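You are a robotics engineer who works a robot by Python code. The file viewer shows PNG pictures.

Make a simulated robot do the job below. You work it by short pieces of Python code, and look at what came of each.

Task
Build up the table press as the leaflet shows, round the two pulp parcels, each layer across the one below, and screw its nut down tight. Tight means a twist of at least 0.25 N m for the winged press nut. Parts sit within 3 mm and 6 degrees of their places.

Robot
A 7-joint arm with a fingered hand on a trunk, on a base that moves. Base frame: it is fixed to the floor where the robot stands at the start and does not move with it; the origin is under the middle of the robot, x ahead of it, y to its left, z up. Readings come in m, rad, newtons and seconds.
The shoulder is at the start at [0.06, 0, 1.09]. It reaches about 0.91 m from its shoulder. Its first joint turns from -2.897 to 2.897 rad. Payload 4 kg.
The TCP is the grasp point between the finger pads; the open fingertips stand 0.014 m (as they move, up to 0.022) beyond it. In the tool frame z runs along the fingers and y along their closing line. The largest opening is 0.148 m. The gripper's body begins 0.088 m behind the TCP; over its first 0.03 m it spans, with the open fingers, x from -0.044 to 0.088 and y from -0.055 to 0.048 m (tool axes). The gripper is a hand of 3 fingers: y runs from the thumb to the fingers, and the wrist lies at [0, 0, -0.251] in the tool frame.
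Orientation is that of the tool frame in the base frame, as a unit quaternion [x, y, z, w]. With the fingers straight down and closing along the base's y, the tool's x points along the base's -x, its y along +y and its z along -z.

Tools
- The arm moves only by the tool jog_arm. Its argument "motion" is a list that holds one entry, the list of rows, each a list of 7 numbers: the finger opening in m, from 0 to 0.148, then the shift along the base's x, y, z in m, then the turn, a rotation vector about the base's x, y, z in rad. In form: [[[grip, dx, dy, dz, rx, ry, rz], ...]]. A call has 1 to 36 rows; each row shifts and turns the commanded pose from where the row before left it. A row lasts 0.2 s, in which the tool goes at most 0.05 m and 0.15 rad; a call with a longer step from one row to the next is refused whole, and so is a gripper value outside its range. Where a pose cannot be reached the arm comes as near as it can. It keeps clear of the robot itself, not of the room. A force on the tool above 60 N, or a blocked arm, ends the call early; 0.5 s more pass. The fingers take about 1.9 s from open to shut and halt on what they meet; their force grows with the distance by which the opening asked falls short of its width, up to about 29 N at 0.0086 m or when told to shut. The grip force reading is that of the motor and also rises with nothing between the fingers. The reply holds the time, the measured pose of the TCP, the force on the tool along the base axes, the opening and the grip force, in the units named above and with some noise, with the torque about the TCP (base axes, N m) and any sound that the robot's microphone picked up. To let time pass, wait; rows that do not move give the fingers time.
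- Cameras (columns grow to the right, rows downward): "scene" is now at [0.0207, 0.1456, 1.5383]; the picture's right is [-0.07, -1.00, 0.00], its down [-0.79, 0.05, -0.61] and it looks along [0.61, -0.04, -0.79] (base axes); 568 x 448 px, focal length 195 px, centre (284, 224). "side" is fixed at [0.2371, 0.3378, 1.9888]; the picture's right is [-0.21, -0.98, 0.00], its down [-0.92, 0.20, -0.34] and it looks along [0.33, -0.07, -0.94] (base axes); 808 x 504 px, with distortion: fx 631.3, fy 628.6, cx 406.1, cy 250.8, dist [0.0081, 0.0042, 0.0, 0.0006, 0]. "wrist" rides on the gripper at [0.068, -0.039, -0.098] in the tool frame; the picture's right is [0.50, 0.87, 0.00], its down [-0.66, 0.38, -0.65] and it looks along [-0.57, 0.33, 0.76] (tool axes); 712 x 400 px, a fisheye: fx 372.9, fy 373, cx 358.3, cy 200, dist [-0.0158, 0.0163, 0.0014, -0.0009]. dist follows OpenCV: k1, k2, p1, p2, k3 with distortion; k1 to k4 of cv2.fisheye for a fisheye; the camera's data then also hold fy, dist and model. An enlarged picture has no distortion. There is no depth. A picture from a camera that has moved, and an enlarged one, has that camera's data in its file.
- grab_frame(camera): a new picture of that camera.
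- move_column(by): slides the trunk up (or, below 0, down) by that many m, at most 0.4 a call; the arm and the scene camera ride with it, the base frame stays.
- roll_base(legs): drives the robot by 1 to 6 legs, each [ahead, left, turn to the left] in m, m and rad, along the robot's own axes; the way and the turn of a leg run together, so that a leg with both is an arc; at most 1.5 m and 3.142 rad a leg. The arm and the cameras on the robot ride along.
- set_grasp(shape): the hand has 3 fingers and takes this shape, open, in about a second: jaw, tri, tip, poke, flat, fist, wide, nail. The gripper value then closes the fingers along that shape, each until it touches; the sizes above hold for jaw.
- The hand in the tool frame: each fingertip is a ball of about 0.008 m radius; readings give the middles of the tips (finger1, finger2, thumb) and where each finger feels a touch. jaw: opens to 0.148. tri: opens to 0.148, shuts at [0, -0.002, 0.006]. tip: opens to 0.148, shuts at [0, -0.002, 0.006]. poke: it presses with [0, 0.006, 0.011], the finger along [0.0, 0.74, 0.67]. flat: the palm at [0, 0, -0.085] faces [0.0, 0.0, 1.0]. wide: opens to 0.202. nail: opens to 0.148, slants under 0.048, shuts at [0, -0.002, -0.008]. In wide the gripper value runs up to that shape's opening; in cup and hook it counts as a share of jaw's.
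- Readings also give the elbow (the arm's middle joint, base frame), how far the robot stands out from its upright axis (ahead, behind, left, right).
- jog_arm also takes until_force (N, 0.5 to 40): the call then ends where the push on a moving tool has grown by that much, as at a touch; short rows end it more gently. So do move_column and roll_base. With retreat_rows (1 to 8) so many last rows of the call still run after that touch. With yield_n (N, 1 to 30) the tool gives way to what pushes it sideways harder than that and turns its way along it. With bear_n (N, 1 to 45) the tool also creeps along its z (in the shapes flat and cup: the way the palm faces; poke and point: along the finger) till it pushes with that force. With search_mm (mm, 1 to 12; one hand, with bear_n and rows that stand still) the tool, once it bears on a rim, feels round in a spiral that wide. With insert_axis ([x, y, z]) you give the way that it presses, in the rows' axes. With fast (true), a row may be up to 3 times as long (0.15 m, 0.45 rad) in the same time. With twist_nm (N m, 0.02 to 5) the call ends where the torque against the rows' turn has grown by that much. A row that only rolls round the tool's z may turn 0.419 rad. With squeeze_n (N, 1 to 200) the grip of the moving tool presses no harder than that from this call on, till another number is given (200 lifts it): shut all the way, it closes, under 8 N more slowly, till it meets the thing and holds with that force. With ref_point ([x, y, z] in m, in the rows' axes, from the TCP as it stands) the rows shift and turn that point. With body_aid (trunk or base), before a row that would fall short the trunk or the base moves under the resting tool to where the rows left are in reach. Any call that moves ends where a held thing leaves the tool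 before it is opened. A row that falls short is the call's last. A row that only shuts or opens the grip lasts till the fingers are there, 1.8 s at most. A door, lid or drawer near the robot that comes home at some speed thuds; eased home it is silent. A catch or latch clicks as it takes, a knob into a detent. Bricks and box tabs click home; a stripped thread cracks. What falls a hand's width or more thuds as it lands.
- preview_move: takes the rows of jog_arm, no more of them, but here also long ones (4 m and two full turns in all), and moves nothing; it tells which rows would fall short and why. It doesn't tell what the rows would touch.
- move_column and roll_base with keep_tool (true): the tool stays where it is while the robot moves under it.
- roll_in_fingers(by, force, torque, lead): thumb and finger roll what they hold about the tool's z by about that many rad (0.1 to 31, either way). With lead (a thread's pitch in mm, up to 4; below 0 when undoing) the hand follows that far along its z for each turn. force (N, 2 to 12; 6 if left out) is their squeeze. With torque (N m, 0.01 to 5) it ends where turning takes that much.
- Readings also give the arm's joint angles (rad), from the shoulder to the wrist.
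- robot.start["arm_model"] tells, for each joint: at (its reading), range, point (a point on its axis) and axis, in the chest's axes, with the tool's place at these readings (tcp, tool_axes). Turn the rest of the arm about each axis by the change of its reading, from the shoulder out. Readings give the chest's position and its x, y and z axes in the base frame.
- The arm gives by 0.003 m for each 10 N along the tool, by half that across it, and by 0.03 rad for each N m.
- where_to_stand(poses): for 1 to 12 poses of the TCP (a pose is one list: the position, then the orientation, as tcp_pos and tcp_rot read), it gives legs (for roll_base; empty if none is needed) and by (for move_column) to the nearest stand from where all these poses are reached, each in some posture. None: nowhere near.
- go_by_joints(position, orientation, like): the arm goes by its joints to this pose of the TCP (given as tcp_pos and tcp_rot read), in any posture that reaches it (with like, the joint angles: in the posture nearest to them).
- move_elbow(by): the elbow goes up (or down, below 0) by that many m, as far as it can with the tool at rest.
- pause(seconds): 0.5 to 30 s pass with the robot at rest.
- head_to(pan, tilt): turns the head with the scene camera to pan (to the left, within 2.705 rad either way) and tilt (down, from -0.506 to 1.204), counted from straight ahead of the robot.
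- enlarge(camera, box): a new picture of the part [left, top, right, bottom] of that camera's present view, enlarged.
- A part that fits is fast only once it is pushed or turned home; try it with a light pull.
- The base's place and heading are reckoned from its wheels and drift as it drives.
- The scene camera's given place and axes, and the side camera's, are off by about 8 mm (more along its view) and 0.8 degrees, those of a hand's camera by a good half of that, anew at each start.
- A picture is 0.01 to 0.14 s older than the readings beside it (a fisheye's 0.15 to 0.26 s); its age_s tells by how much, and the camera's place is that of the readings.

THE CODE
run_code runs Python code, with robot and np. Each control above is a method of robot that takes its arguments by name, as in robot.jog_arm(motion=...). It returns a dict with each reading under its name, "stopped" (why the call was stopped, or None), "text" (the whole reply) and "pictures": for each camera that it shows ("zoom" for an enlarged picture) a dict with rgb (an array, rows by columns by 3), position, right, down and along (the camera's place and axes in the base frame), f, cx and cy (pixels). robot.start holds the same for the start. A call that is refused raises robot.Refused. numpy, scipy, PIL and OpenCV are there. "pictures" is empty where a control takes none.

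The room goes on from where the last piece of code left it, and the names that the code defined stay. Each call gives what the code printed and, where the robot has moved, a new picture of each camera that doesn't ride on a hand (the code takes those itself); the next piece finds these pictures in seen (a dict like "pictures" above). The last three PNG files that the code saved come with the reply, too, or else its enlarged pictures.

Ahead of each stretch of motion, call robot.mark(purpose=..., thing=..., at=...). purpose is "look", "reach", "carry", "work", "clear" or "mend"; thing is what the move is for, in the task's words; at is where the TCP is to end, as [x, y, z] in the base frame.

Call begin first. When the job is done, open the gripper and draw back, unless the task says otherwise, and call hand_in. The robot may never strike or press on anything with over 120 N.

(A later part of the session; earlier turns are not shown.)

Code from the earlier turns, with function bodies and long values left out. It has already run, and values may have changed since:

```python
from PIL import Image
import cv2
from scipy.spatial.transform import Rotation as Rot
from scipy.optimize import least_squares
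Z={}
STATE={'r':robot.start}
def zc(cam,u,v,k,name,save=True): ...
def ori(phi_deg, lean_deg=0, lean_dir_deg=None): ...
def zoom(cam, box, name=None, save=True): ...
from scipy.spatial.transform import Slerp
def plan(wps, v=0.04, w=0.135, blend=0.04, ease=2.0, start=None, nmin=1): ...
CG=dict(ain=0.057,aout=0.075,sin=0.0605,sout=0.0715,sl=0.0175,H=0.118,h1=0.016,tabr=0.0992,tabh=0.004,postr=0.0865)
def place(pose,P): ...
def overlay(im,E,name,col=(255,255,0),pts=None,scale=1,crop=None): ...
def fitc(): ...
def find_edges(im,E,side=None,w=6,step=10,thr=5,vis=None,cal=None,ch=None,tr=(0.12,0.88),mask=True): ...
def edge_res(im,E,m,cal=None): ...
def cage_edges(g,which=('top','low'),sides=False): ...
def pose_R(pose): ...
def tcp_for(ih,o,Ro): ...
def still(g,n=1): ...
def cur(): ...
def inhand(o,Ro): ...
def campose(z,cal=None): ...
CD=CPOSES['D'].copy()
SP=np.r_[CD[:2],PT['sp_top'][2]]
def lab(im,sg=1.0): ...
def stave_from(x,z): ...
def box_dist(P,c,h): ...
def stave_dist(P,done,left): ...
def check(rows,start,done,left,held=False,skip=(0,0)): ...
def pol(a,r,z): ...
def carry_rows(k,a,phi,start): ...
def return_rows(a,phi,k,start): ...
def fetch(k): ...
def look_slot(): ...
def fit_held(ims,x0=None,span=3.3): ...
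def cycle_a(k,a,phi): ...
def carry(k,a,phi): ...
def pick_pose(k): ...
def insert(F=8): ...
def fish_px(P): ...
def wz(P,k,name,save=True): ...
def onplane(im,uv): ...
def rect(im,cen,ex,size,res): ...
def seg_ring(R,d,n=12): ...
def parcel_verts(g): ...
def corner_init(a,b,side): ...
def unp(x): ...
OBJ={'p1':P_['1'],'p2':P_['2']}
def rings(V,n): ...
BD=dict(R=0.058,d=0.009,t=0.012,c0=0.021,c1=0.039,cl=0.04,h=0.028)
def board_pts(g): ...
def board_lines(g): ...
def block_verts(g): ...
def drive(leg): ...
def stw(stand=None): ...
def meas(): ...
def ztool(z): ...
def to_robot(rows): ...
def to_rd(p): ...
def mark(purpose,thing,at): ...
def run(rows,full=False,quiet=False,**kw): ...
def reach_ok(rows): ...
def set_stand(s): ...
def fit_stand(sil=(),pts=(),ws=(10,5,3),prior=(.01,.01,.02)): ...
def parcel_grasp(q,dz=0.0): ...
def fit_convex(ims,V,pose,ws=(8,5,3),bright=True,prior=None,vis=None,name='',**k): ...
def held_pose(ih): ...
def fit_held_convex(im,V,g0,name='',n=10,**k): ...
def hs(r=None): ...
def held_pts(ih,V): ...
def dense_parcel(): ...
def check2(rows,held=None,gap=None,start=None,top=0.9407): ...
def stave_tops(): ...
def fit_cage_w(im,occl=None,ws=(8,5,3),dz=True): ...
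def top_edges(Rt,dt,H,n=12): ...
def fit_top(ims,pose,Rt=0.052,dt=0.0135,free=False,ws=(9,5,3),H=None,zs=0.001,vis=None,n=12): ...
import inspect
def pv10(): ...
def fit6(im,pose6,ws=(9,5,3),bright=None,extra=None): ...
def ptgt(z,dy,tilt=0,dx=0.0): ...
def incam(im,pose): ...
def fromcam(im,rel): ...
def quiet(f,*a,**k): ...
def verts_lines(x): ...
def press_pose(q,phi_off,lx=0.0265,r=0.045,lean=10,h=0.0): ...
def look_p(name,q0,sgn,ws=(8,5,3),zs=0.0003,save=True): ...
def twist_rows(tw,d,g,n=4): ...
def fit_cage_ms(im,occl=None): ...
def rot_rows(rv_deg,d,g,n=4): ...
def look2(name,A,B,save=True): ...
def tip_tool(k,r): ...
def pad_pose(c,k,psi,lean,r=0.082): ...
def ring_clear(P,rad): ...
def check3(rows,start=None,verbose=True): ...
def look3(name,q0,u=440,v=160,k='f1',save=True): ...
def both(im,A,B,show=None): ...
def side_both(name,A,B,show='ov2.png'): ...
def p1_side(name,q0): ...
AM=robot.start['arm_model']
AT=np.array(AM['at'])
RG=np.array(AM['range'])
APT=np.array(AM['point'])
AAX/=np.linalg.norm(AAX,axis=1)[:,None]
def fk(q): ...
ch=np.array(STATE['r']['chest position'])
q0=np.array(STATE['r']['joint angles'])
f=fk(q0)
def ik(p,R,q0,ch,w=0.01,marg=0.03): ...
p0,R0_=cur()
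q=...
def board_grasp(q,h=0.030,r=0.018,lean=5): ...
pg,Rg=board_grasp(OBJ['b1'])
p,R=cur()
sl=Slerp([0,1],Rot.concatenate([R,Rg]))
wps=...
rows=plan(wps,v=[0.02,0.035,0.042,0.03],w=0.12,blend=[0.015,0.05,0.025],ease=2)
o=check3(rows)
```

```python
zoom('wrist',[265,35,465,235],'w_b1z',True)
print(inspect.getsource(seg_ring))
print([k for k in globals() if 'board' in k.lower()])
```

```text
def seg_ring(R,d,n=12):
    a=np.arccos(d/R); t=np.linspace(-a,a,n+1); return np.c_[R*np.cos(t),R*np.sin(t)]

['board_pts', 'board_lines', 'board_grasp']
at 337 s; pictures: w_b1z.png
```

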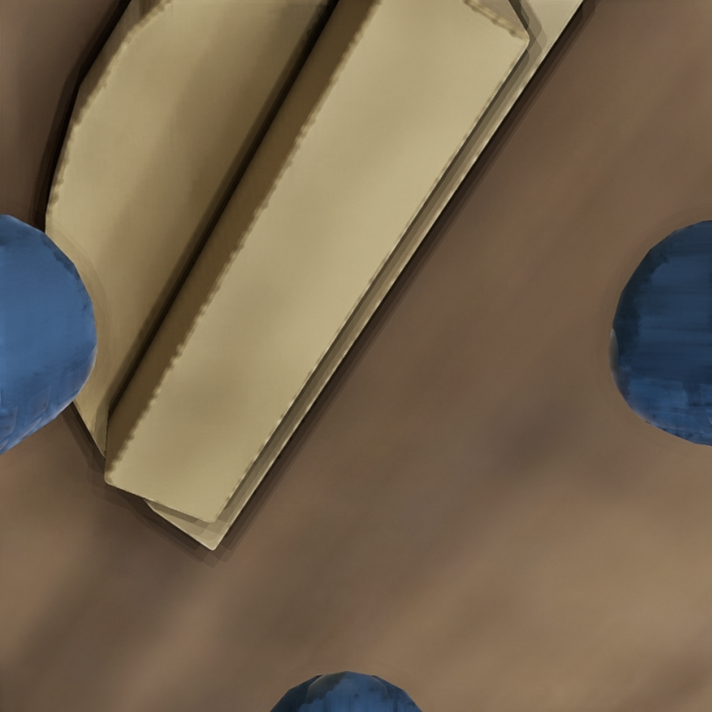

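```python
def ray_hits_box(o,p,lo,hi):
    d=p-o; d=np.where(np.abs(d)<1e-12,1e-12,d); t0=(lo-o)/d; t1=(hi-o)/d; a=np.minimum(t0,t1).max(); b=np.maximum(t0,t1).min(); return a<b and a<0.995 and b>0
def board_edges(g,cam_local,n=12):
    r=seg_ring(g['R'],g['d'],n); r2=np.roll(r,-1,0); E=[];S=[]
    for a,b in zip(r,r2):
        t=b-a; nn=np.array([t[1],-t[0],0]); nn/=np.linalg.norm(nn); z=0 if nn@(cam_local-np.r_[a,0])>0 else g['t']
        E.append([np.r_[a,z],np.r_[b,z]]); S.append(-nn+[0,0,0.0])
    c=np.array([[g['c0'],-g['cl']],[g['c1'],-g['cl']],[g['c1'],g['cl']],[g['c0'],g['cl']]])
    for a,b in zip(c,np.roll(c,-1,0)):
        t=b-a; nn=np.array([t[1],-t[0],0]); nn/=np.linalg.norm(nn); E.append([np.r_[a,g['h']],np.r_[b,g['h']]]); S.append(-nn)
    return np.array(E),np.array(S)
BKEYS=['R','d','t','c0','c1','cl','h']
def fit_board(ims,pose,g=None,free=False,ws=(12,7,4,3),zs=0.001,n=12,vis2=None,ts=0.05,ret_inl=False):
    g=dict(g or BD); k=len(pose); x0=np.r_[pose,[g[a] for a in BKEYS]]; x=x0.copy()
    pr=np.r_[[.01,.01,zs,.1,ts,ts][:k],[0.001 if free else 1e-6]*7]
    G=lambda x:dict(zip(BKEYS,x[k:]))
    for w in ws:
        M={};CL={}
        for im in ims:
            Rb=pose_R(x[:k]); cl=Rb.inv().apply(campose(Z[im])[1]-x[:3]); CL[im]=cl; E,S=board_edges(G(x),cl,n); gg=G(x)
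            def vis(p,tc):
                pl=Rb.inv().apply(p-x[:3])
                if pl[2]<gg['h']-1e-4 and ray_hits_box(cl,pl,np.array([gg['c0']-.001,-gg['cl']-.001,gg['t']]),np.array([gg['c1']+.001,gg['cl']+.001,gg['h']])): return False
                return vis2 is None or vis2(p,tc)
            M[im]=find_edges(im,place(x[:k],E),Rb.apply(S),w=w,step=6,thr=1.5,vis=vis)
        s=least_squares(lambda x:np.concatenate([edge_res(im,place(x[:k],board_edges(G(x),CL[im],n)[0]),m)/1.5 for im,m in M.items()]+[(x-x0)/pr]),x,loss='cauchy',f_scale=max(.6,w/6),x_scale=.001); x=s.x
    inl=int((np.abs(s.fun[:-len(x)])<0.6).sum())
    print(ims,x[:3],np.degrees(x[3:k]).round(2),'n',[len(m) for m in M.values()],'inl',inl,'med',np.median(np.abs(s.fun)).round(2),{a:round(float(v),4) for a,v in G(x).items()} if free else '')
    return (x[:k],G(x),inl)
def board_ov(im,q,f='ov.png',scale=1.4,g=None,n=12,extra=[]):
    E,_=board_edges(g or BD,pose_R(q).inv().apply(campose(Z[im])[1]-q[:3]),n); overlay(im,list(place(q,E))+list(extra),f,scale=scale)
for n in (10,12):
    qb,gb,_=fit_board(['w_b1'],OBJ['b1']+[0,-0.002,0,0],free=True,n=n,zs=0.0005)
    qs,gs,_=fit_board(['s_b1'],OBJ['b1'],free=True,n=n,zs=0.0005)
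    board_ov('w_b1',qb,f'ov{n}.png',g=gb,n=n)
```

```text
['w_b1'] [0.6382 0.6881 0.7423] [0.98] n [152] inl 137 med 0.08 {'R': 0.0579, 'd': 0.0091, 't': 0.0127, 'c0': 0.0172, 'c1': 0.0352, 'cl': 0.0415, 'h': 0.0263}
['s_b1'] [0.6381 0.6899 0.7423] [1.12] n [178] inl 156 med 0.11 {'R': 0.0584, 'd': 0.0086, 't': 0.0104, 'c0': 0.0182, 'c1': 0.0361, 'cl': 0.04, 'h': 0.0269}
['w_b1'] [0.6381 0.6882 0.7423] [0.99] n [148] inl 142 med 0.06 {'R': 0.0578, 'd': 0.0092, 't': 0.0127, 'c0': 0.0172, 'c1': 0.0353, 'cl': 0.0416, 'h': 0.0262}
['s_b1'] [0.6377 0.6895 0.7423] [1.12] n [176] inl 173 med 0.07 {'R': 0.058, 'd': 0.0089, 't': 0.0119, 'c0': 0.0181, 'c1': 0.036, 'cl': 0.0399, 'h': 0.0281}
at 337 s; pictures: ov10.png, ov12.png
```

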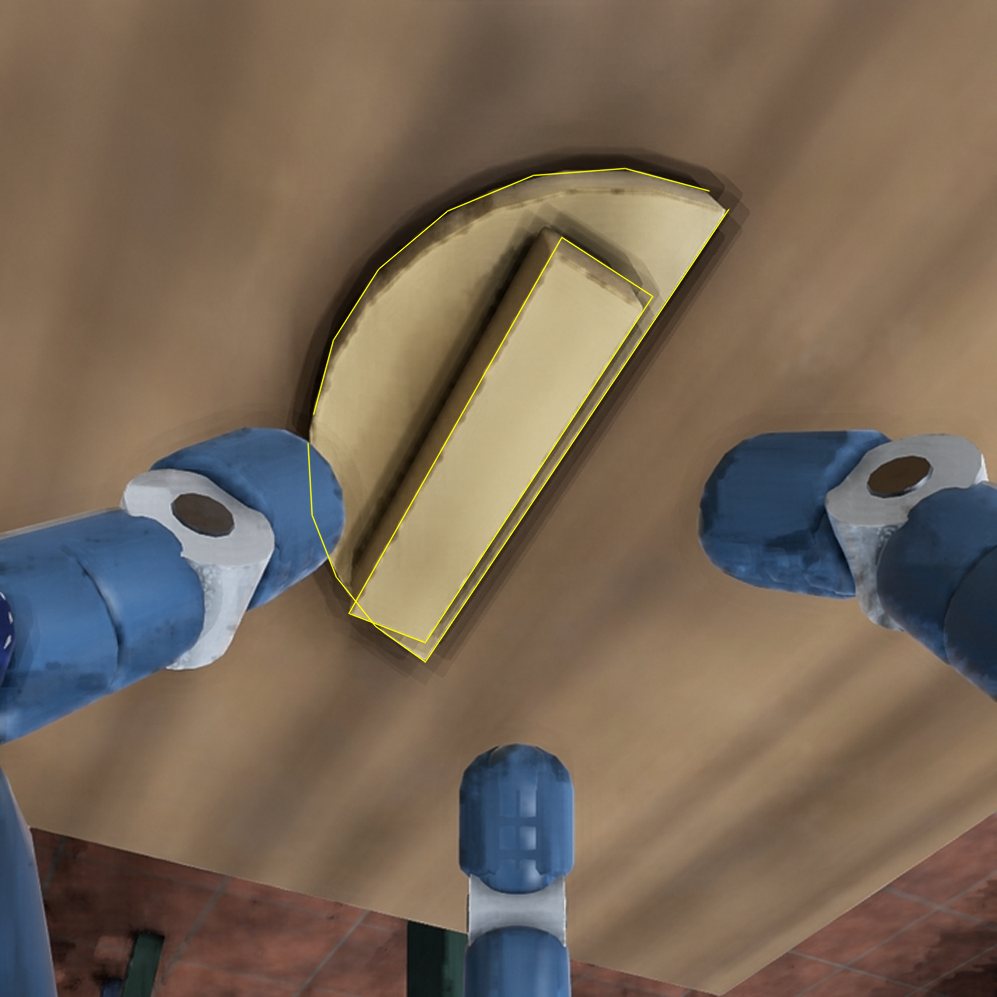

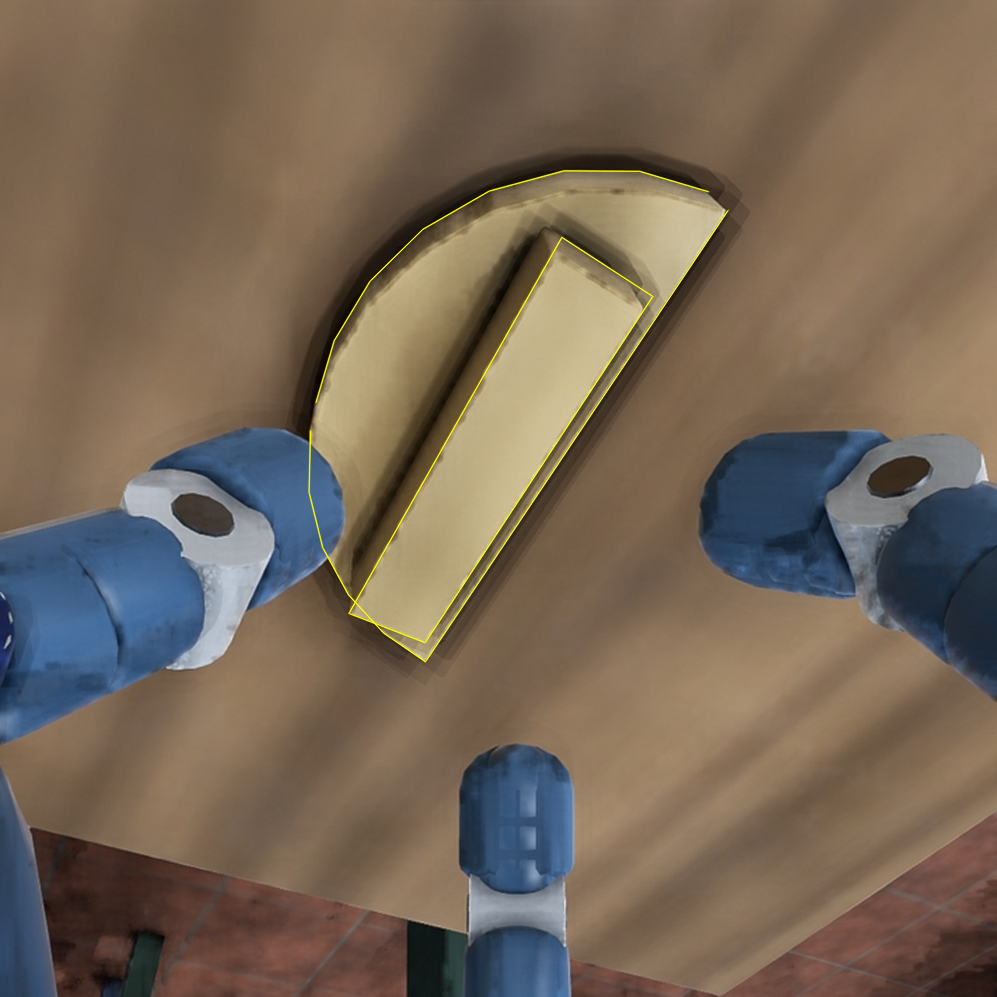

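```python
BD.update(R=0.058,d=0.009,t=0.012,c0=0.018,c1=0.036,cl=0.040,h=0.028)
qb,_,_=fit_board(['w_b1'],qb,zs=0.002,ws=(6,4,3))
dp=cur()[0]-meas()[0]; print(dp)
pg,Rg=board_grasp(qb,h=0.031); print(pg)
rows=plan([(pg+[-0.0005,0,0.012],Rg,0.060),(pg+[-0.0003,0,0],Rg,0.054)],v=[0.014,0.007],blend=0.005,ease=1.5); print(len(rows))
r=run(rows+still(0.030,1),quiet=True); hs(); print(meas()[0]-pg)
zc('wrist',356,130,1.9,'w_b1b',save=False)
q2,_,_=fit_board(['w_b1b'],qb,zs=0.002); board_ov('w_b1b',q2); print(inhand(q2[:3],pose_R(q2))[0])
```

```text
['w_b1'] [0.6379 0.6884 0.7422] [1.] n [148] inl 139 med 0.1 
[ 0.0006  0.001  -0.0002]
[0.661  0.6888 0.7731]
6
340.5 None gap 0.0266 gf 2.8 [[0.0122, 0.0086, 0.0037], [-0.0102, 0.0087, 0.004], [-0.0002, -0.0208, 0.0051]] touch [[0.0122, 0.0036, 0.003], [-0.011, 0.0026, 0.0029], [0.0006, -0.015, 0.0065]] F [-0.1, -0.4, 1.6] [0.04, 0.0, 0.0]
[ 0.0004 -0.0013 -0.0003]
['w_b1b'] [0.6413 0.689  0.7429] [0.98] n [112] inl 101 med 0.2 
[-0.0021  0.0171  0.0317]
at 340 s; pictures: scene, side, ov.png
```

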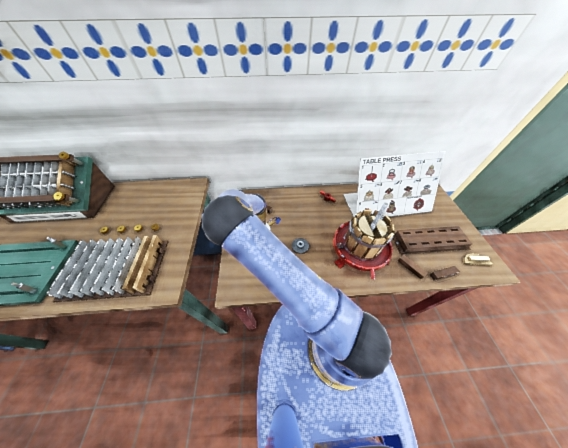

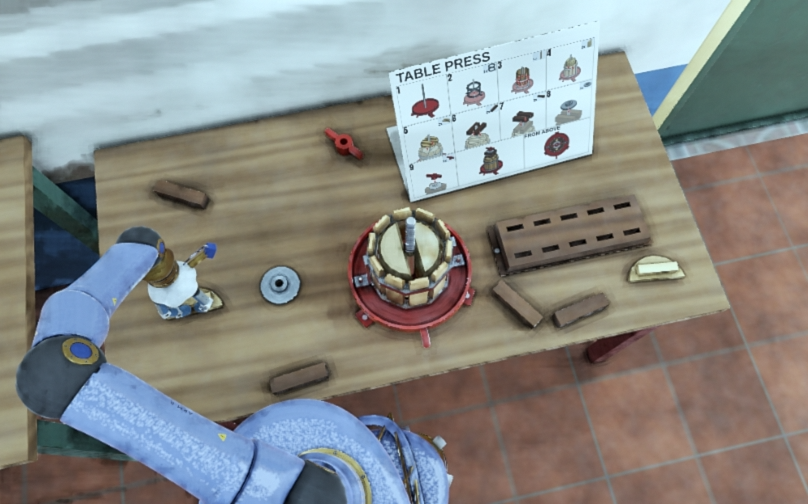

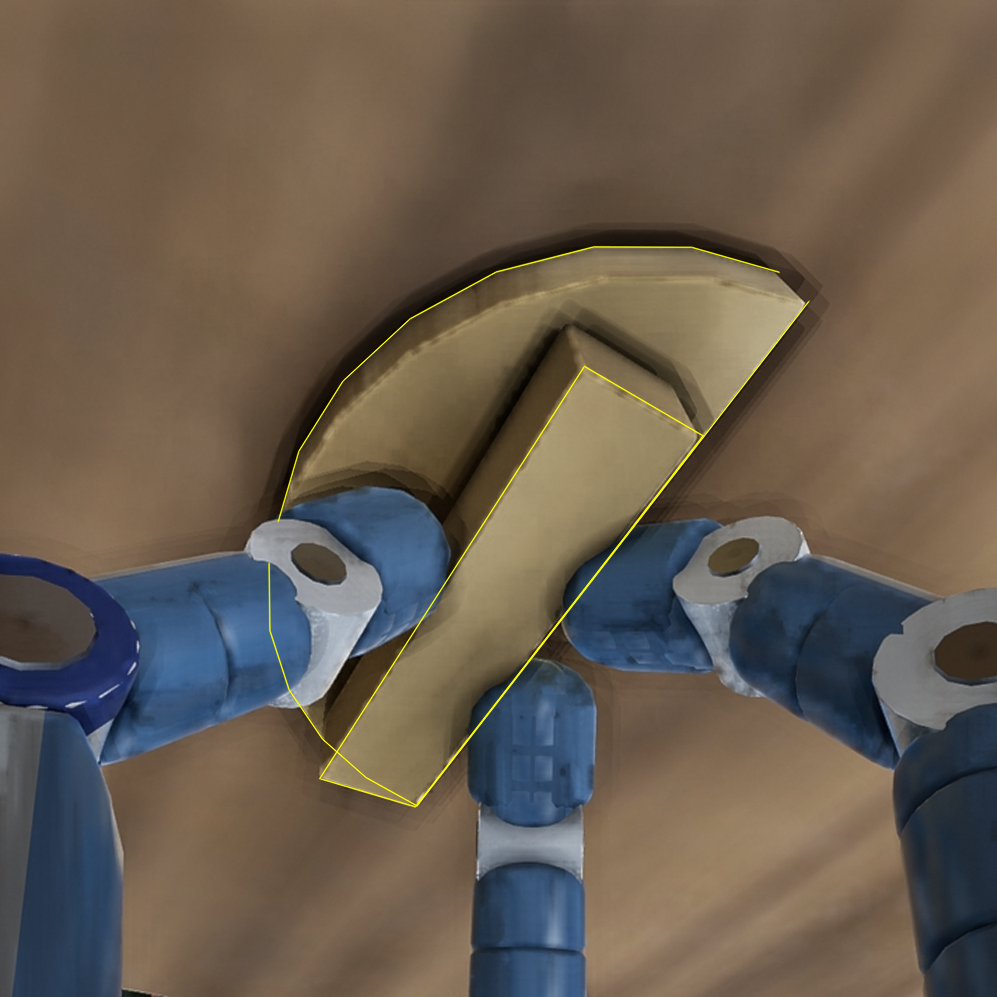

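```python
g=0.030
mark('carry','half board 1',[SP[0]+0.02,SP[1],0.960])
r=run(still(g,1)+[[g,0,0,dz,0,0,0] for dz in (0.002,0.005,0.007,0.006)]+still(g,1),quiet=True); hs(); print(meas()[0]-pg)
zc('wrist',356,130,1.9,'w_b1c',save=False)
g0=fromcam('w_b1c',incam('w_b1b',q2))
q3,_,_=fit_board(['w_b1c'],g0,zs=0.003); board_ov('w_b1c',q3); relb=incam('w_b1c',q3); ihb=inhand(q3[:3],pose_R(q3)); print(ihb[0])
```

```text
t 342.0 stop stopped in row 6: the held thing left the tool; the commanded pose is now the measured one | tcp [0.6594 0.6835 0.7844] phi -179.04 zaxis [-0.0932 -0.0064 -0.9956] | F [0.6, 0.3, -0.6] M [0.01, 0.01, -0.01] gap 0.0287 gf 0.1
342.0 stopped in row 6: the held thing left the tool; the commanded pose is now the measured one gap 0.0287 gf 0.1 [[0.0204, 0.0115, 0.0052], [-0.02, 0.0116, 0.0057], [-0.0005, -0.0225, 0.0063]] touch None F [0.6, 0.3, -0.6] [0.01, 0.01, -0.01]
[ 0.0002 -0.0017  0.0113]
['w_b1c'] [0.6398 0.6889 0.7558] [0.95 0.28 0.06] n [56] inl 52 med 0.11 
[-0.0024  0.0185  0.0304]
at 342 s; pictures: scene, side, ov.png
```

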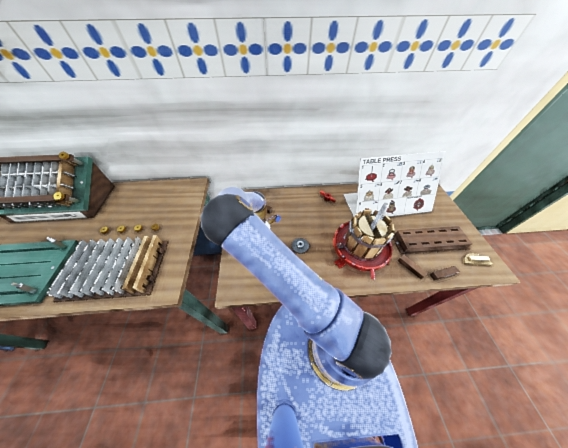

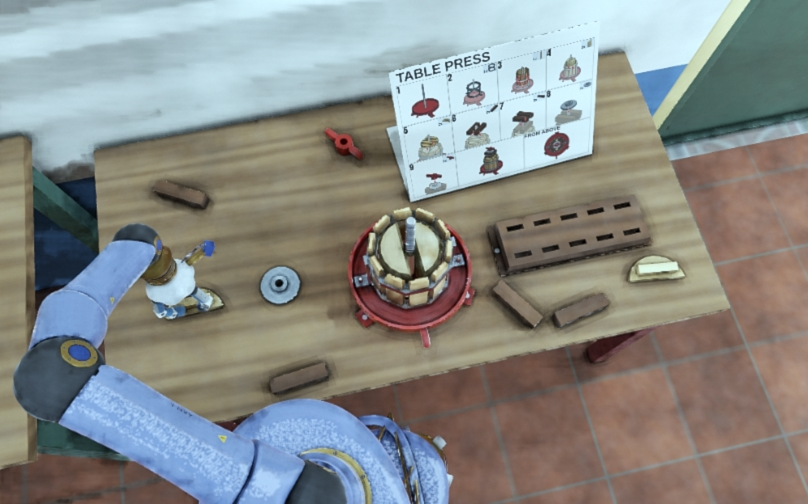

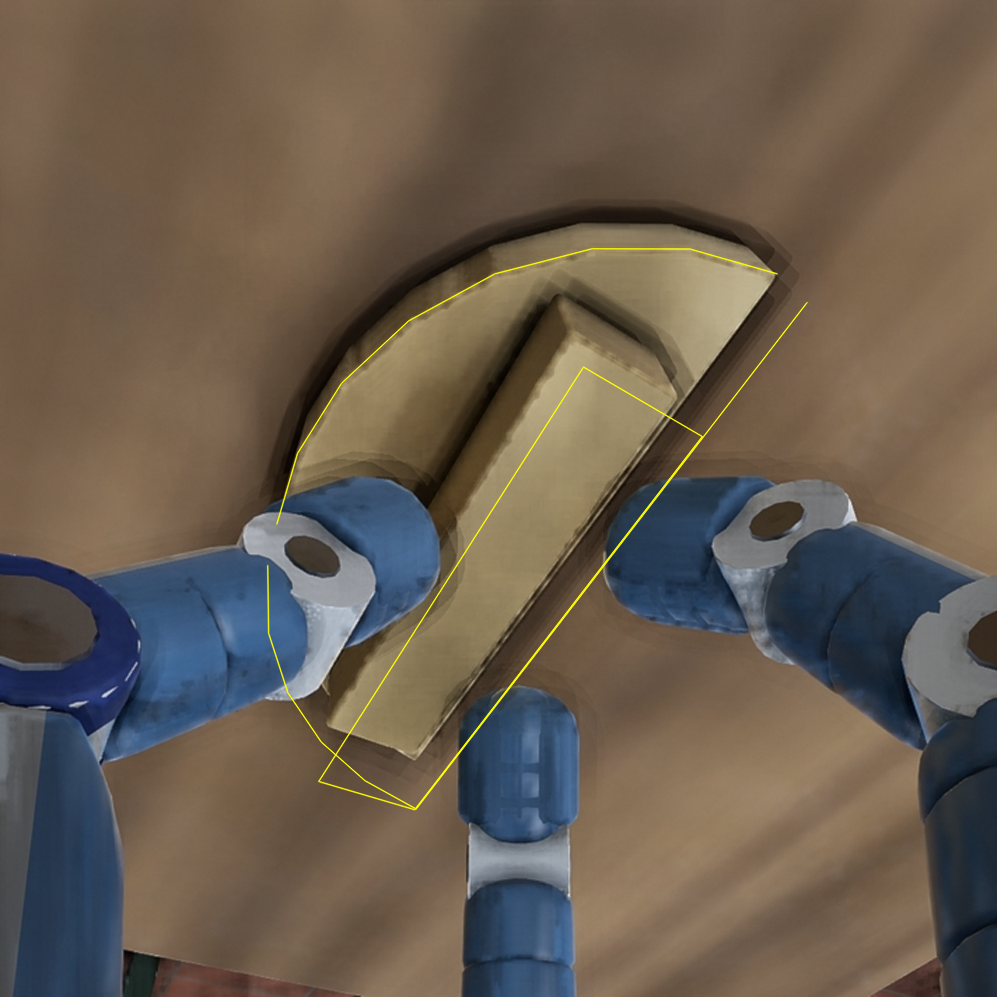

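```python
q3,_,_=fit_board(['w_b1c'],np.r_[q2[:2]-[0.001,0],0.7425,q2[3]],zs=0.002); board_ov('w_b1c',q3,'ov2.png')
STATE['est']=meas()
pg,Rg=board_grasp(q3,h=0.031); print(pg,meas()[0])
mark('mend','half board 1',pg)
p,R=cur()
rows=plan([(np.r_[pg[:2],p[2]],Rg,0.042),(pg,Rg,0.042)],v=0.005,blend=0.001,ease=1)
rows=[[0.042]+x[1:] for x in rows]
r=run(rows,quiet=True); hs(); print(meas()[0]-pg)
r=run([[gg,0,0,0,0,0,0] for gg in (0.036,0.031,0.0275,0.024,0.0205,0.017)]+still(0.017,5),quiet=True); hs(); print(meas()[0]-pg)
zc('wrist',356,130,1.9,'w_b1d',save=False)
q2,_,_=fit_board(['w_b1d'],q3,zs=0.002); board_ov('w_b1d',q2); print(inhand(q2[:3],pose_R(q2))[0])
```

```text
['w_b1c'] [0.6396 0.6887 0.743 ] [0.75] n [112] inl 95 med 0.15 
[0.6626 0.689  0.7739] [0.6611 0.687  0.7844]
343.1 None gap 0.0408 gf 0.0 [[0.0243, 0.0145, 0.0063], [-0.0254, 0.0134, 0.0057], [0.0003, -0.0294, 0.0061]] touch None F [0.0, -0.1, 0.7] [-0.01, -0.03, 0.03]
[0.0007 0.     0.0005]
345.9 None gap 0.0261 gf 29.1 [[0.0051, 0.0083, -0.0007], [-0.0063, 0.0077, 0.0003], [0.0004, -0.0198, 0.0037]] touch [[0.0032, 0.004, 0.0059], [-0.0037, 0.0039, 0.0058], [-0.0002, -0.0147, 0.0053]] F [-0.52, -0.1, 2.2] [0.03, 0.06, 0.02]
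[-0.0007 -0.0002  0.0022]
['w_b1d'] [0.6417 0.6892 0.7447] [1.11] n [92] inl 80 med 0.11 
[-0.0005  0.0175  0.033 ]
at 346 s; pictures: scene, side, ov2.png, ov.png
```

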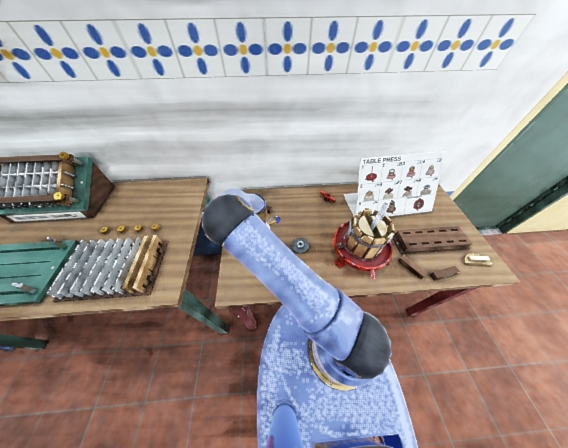

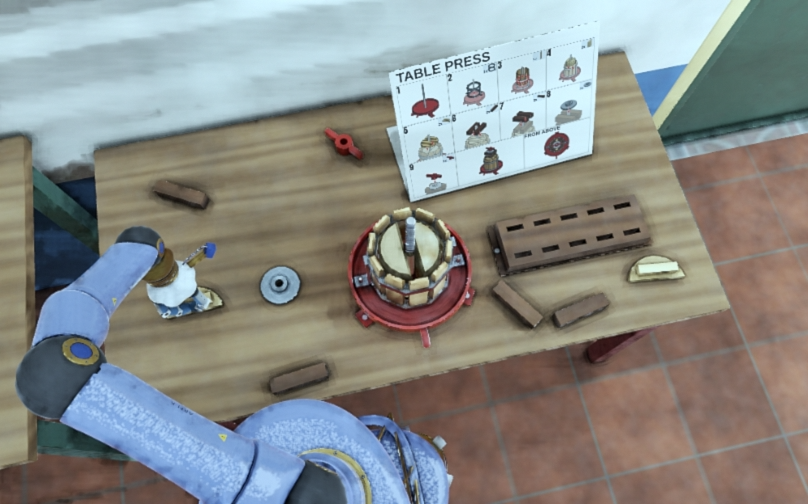

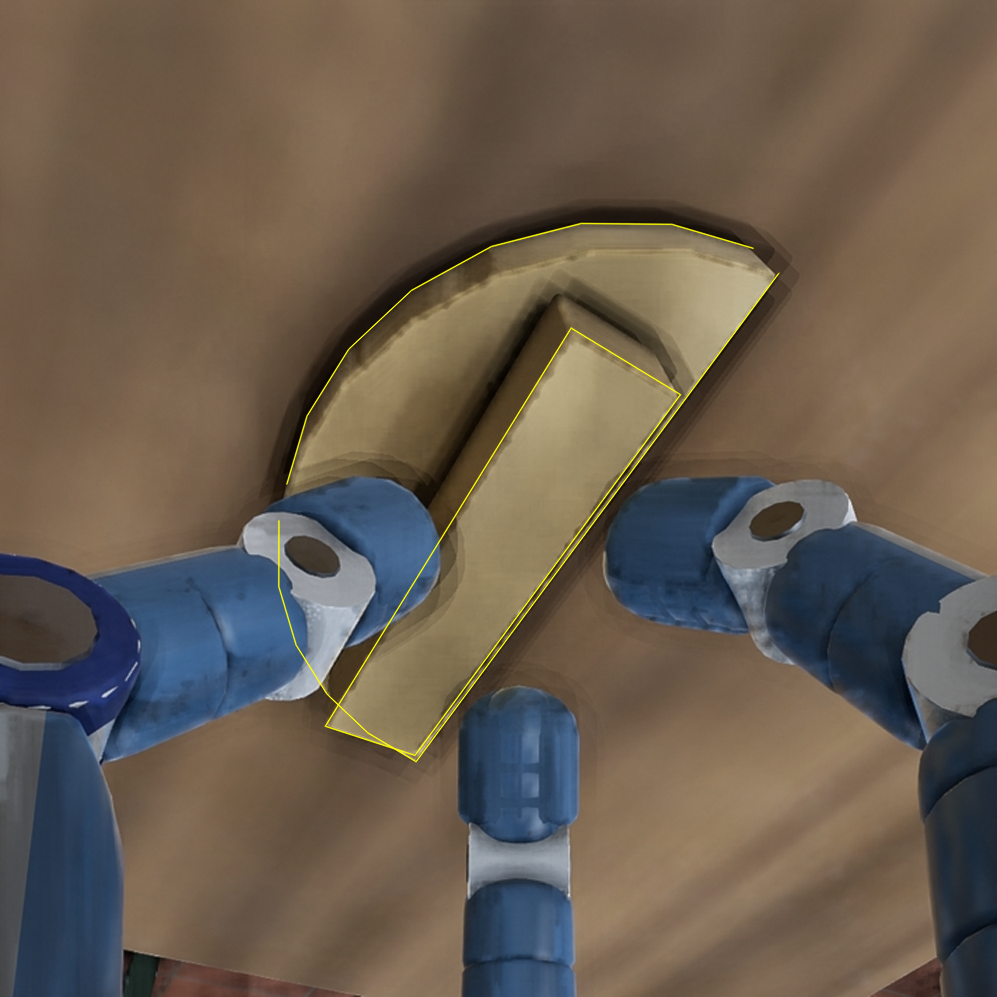

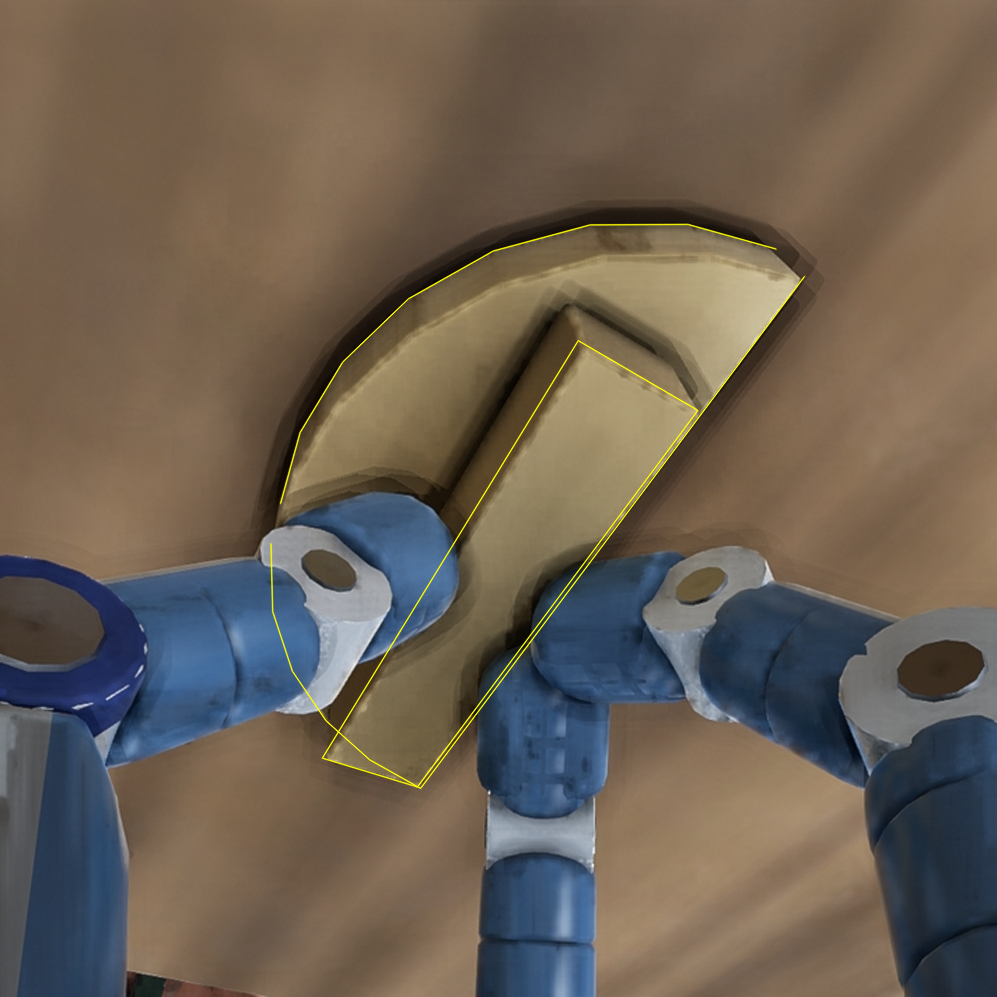

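```python
g=0.0248
r=run(still(g,7),quiet=True); hs(); print(meas()[0]-pg)
zc('wrist',356,130,1.9,'w_b1e',save=False)
q2,_,_=fit_board(['w_b1e'],q2,zs=0.002); board_ov('w_b1e',q2); print(inhand(q2[:3],pose_R(q2))[0])
```

```text
348.6 None gap 0.0257 gf 0.0 [[0.0187, 0.0107, 0.0061], [-0.0173, 0.011, 0.0059], [0.0001, -0.0204, 0.0058]] touch [[0.0182, 0.0025, 0.0061], [-0.0182, 0.0041, 0.0054], [0.0006, -0.0154, 0.007]] F [0.12, -0.13, 1.34] [0.01, 0.03, 0.03]
[-0.0008 -0.0001  0.0024]
['w_b1e'] [0.6407 0.6884 0.7425] [0.89] n [109] inl 86 med 0.16 
[0.0004 0.0182 0.0355]
at 349 s; pictures: scene, side, ov.png
```

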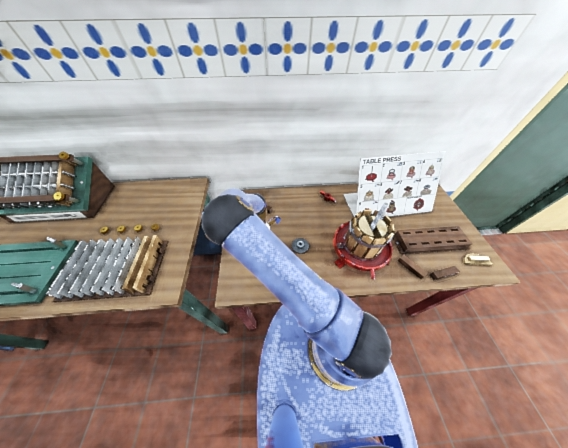

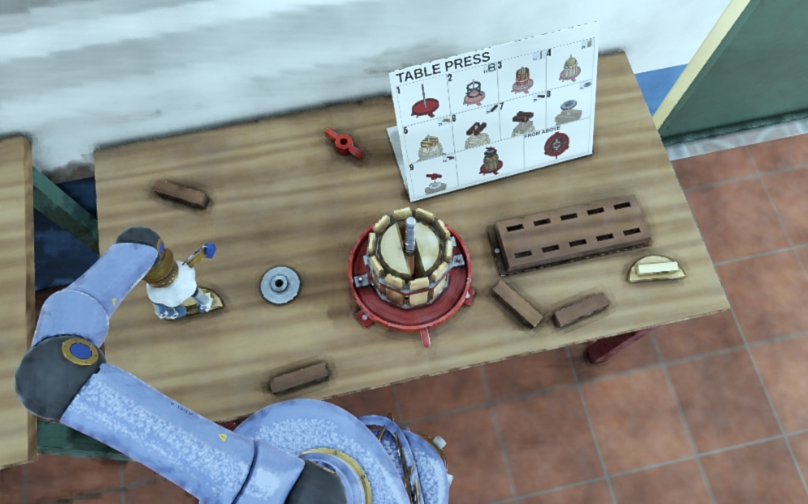

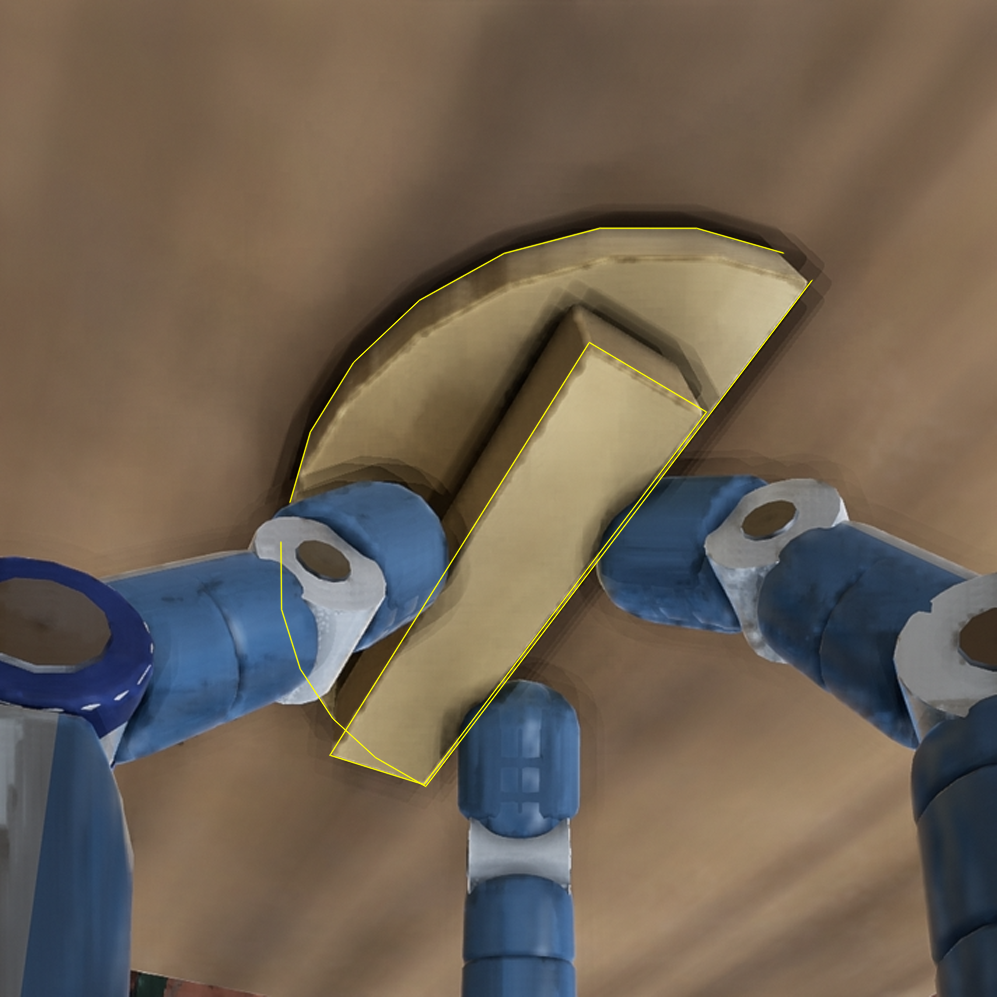

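```python
r=run([[g,0,0,-0.00175,0,0,0]]*2+still(g,1),quiet=True); hs()
g=0.0215
r=run(still(g,7),quiet=True,squeeze_n=3); hs(); print(meas()[0]-pg)
zc('wrist',356,130,1.9,'w_b1f',save=False)
q2,_,_=fit_board(['w_b1f'],q2,zs=0.002); board_ov('w_b1f',q2); print(inhand(q2[:3],pose_R(q2))[0])
```

```text
349.2 None gap 0.0252 gf 0.0 [[0.017, 0.0094, 0.006], [-0.017, 0.0093, 0.0061], [0.0001, -0.0204, 0.0058]] touch [[0.017, 0.0032, 0.005], [-0.0164, 0.0039, 0.0047], [-0.0005, -0.0145, 0.0067]] F [0.8, 0.2, 1.6] [0.01, -0.06, 0.02]
350.8 None gap 0.0254 gf 3.2 [[0.0152, 0.0097, 0.0048], [-0.0148, 0.0097, 0.0054], [0.0001, -0.0204, 0.0058]] touch [[0.0156, 0.0031, 0.0051], [-0.0151, 0.0041, 0.005], [0.0, -0.0167, 0.0093]] F [0.34, 0.04, 1.9] [0.03, -0.08, -0.01]
[ 0.0002 -0.0001 -0.0042]
['w_b1f'] [0.6415 0.6892 0.7423] [1.14] n [111] inl 92 med 0.14 
[-0.0004  0.0189  0.0291]
at 351 s; pictures: scene, side, ov.png
```

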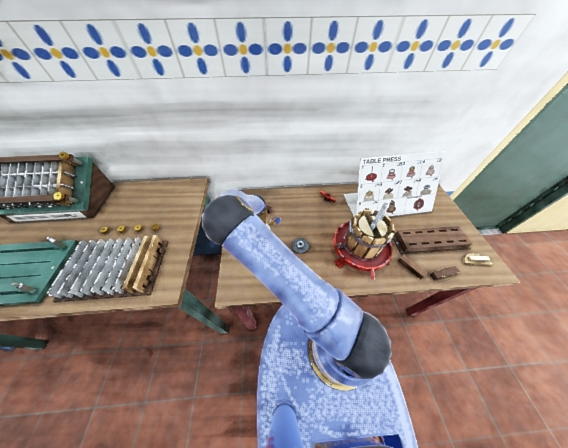

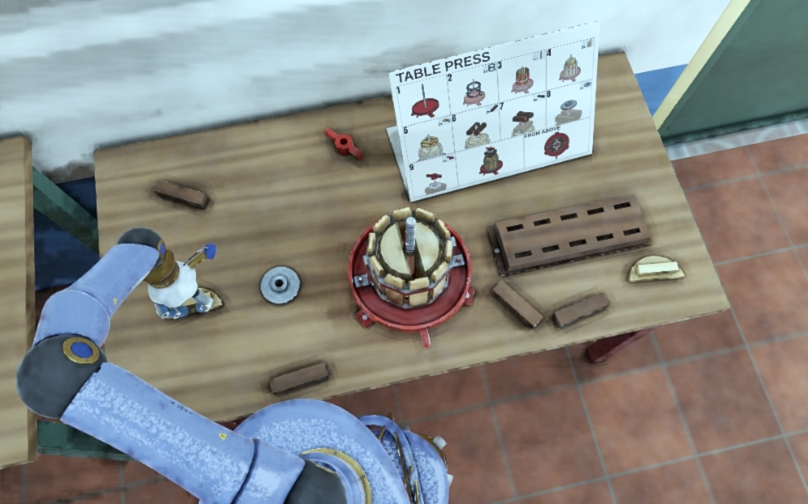

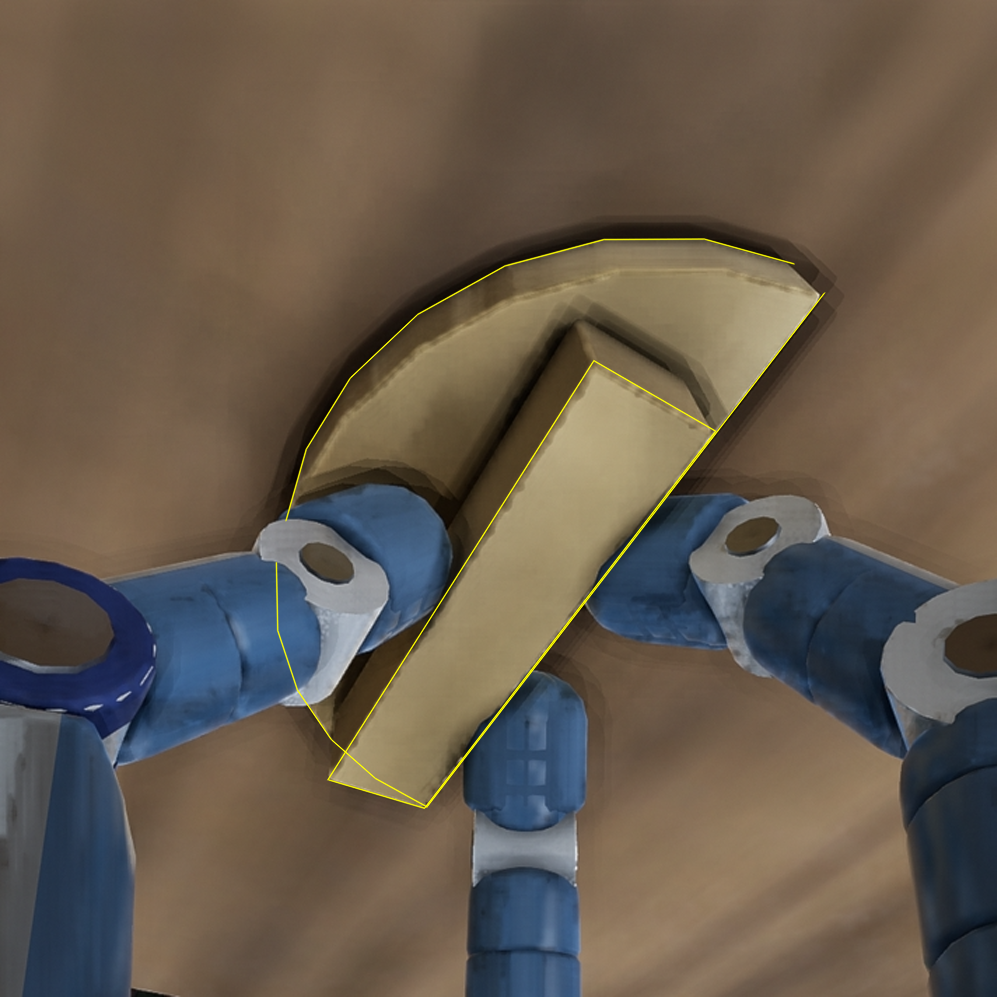

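```python
relb=incam('w_b1f',q2); ihb=inhand(q2[:3],pose_R(q2))
def dense_board():
    r=seg_ring(BD['R'],BD['d'],24); f=np.c_[np.full(23,BD['d']),np.linspace(-.056,.056,23)]; r=np.r_[r,f]
    return np.concatenate([np.c_[r,np.full(len(r),z)] for z in (0,BD['t'])])
SPw=SP[:2]+[0.001,0.001]
pt,Rt=tcp_for(ihb,np.r_[SPw+[0.006,0],0.950],Rot.from_euler('z',1,degrees=True)); print(pt)
STATE['est']=meas(); p,R=cur()
wps=[(p+[0,0,0.03],R,g),(p+[0.02,-0.12,0.15],R,g),(pt+[0.045,0.10,0.012],Rt,g),(pt+[0.04,0,0.006],Rt,g),(pt,Rt,g)]
rows=plan(wps,v=[0.014,0.038,0.04,0.028,0.012],w=0.12,blend=[0.02,0.07,0.04,0.018],ease=2)
o=check2(rows,held_pts(ihb,dense_board()),gap=0.024); print(o.round(3)[-9:])
if reach_ok(rows) and o[:,2:].min()>0.004:
    mark('carry','half board 1',pt+[-0.006,0,-0.021])
    r=run(rows+still(g,1),quiet=True); hs(); print(meas()[0]-pt,r['joint angles'])
    zc('wrist',356,130,1.7,'w_b1g',save=False)
    q3,_,_=fit_board(['w_b1g'],fromcam('w_b1g',relb),zs=0.002); cg=fit_cage_ms('w_b1g')
    board_ov('w_b1g',q3,extra=list(place(cg,cage_edges(CG)))[:20]); print('rel',q3[:3]-(cg-CD)[:3]-np.r_[SP[:2],0])
```

```text
[0.6557 0.2505 0.9774]
21 rows; least hand-spindle, hand-stack, held-spindle, held-stack [0.0086 0.0214 0.008  0.0093] at [20 20 20 20]
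[[0.069 0.04  0.075 0.014]
 [0.046 0.034 0.058 0.017]
 [0.033 0.033 0.052 0.019]
 [0.032 0.03  0.05  0.017]
 [0.028 0.027 0.043 0.015]
 [0.021 0.025 0.031 0.013]
 [0.016 0.023 0.02  0.011]
 [0.011 0.022 0.011 0.01 ]
 [0.009 0.021 0.008 0.009]]
355.6 None gap 0.0247 gf 3.0 [[0.0162, 0.009, 0.0046], [-0.0149, 0.0086, 0.0046], [0.0001, -0.0204, 0.0058]] touch [[0.016, 0.0027, 0.0052], [-0.0147, 0.0038, 0.0049], [0.0002, -0.0151, 0.0061]] F [-0.7, 0.0, 0.0] [-0.03, 0.04, 0.0]
[0.0003 0.001  0.0006] [-0.175, 0.717, -0.97, 1.62, 0.56, 1.201, 2.208]
['w_b1g'] [0.6335 0.2522 0.9514] [0.28 1.9  3.32] n [92] inl 72 med 0.2 
w_b1g frame seen - model [0.0017 0.0018 0.0003 0.0004] inl 76
rel [0.0044 0.0005 0.9511]
at 356 s; pictures: scene, side, ov.png
```

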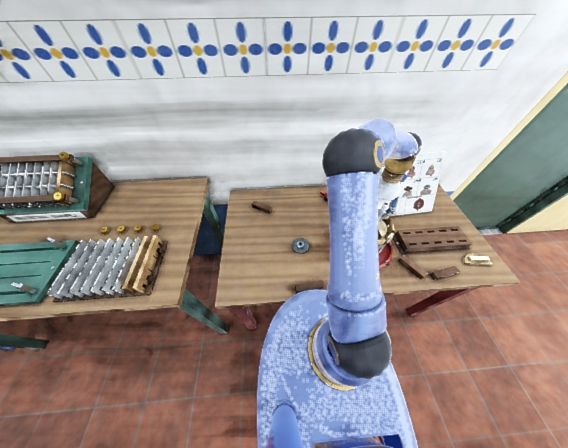

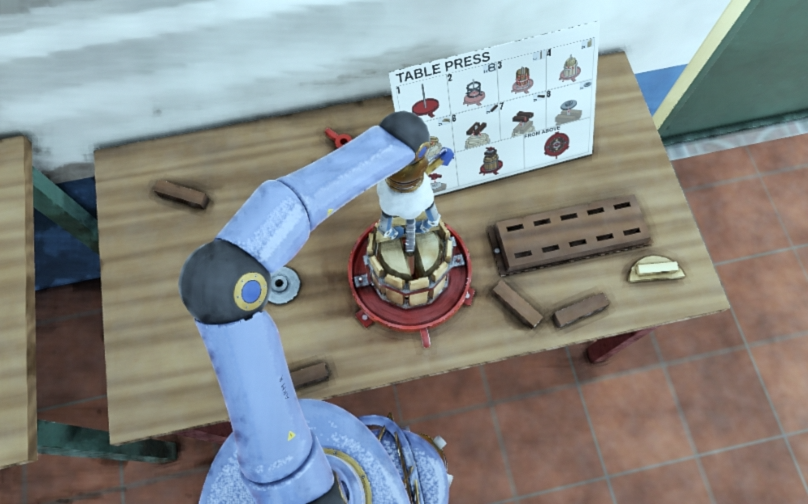

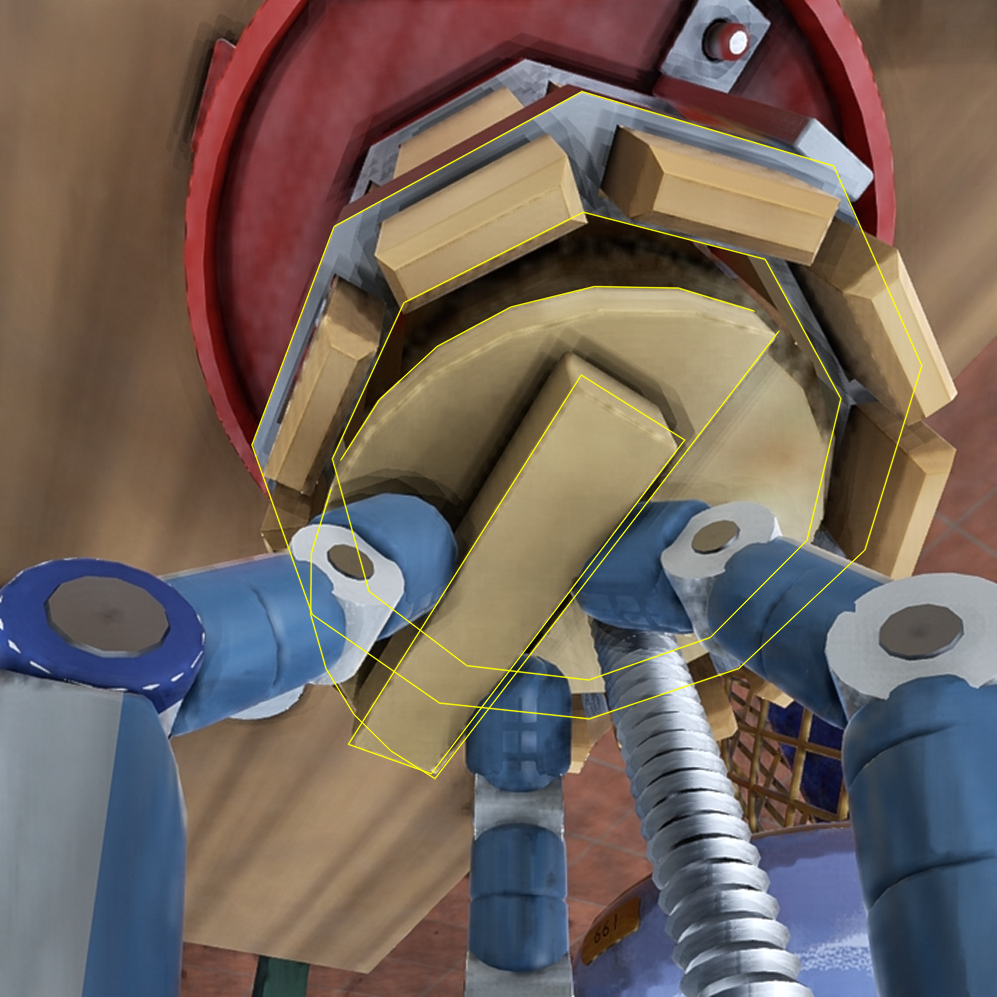

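```python
zc('side',411,238,8,'s_b1g',save=False)
g0=fromcam('w_b1g',relb); print(g0[:3],np.degrees(g0[3:]))
board_ov('s_b1g',q3+[-0.0012,-0.0004,0,0,0,0],'ov2.png')
Image.fromarray(cv2.resize(Z['w_b1g']['rgb'][150:600,180:630],None,fx=2.2,fy=2.2,interpolation=cv2.INTER_CUBIC)).save('raw.png')
Image.fromarray(cv2.resize(Z['s_b1g']['rgb'],None,fx=1.4,fy=1.4,interpolation=cv2.INTER_CUBIC)).save('raw2.png')
```

```text
[0.6343 0.2515 0.9509] [ 1.1243 -0.1565  0.1555]
at 356 s; pictures: ov2.png, raw.png, raw2.png
```

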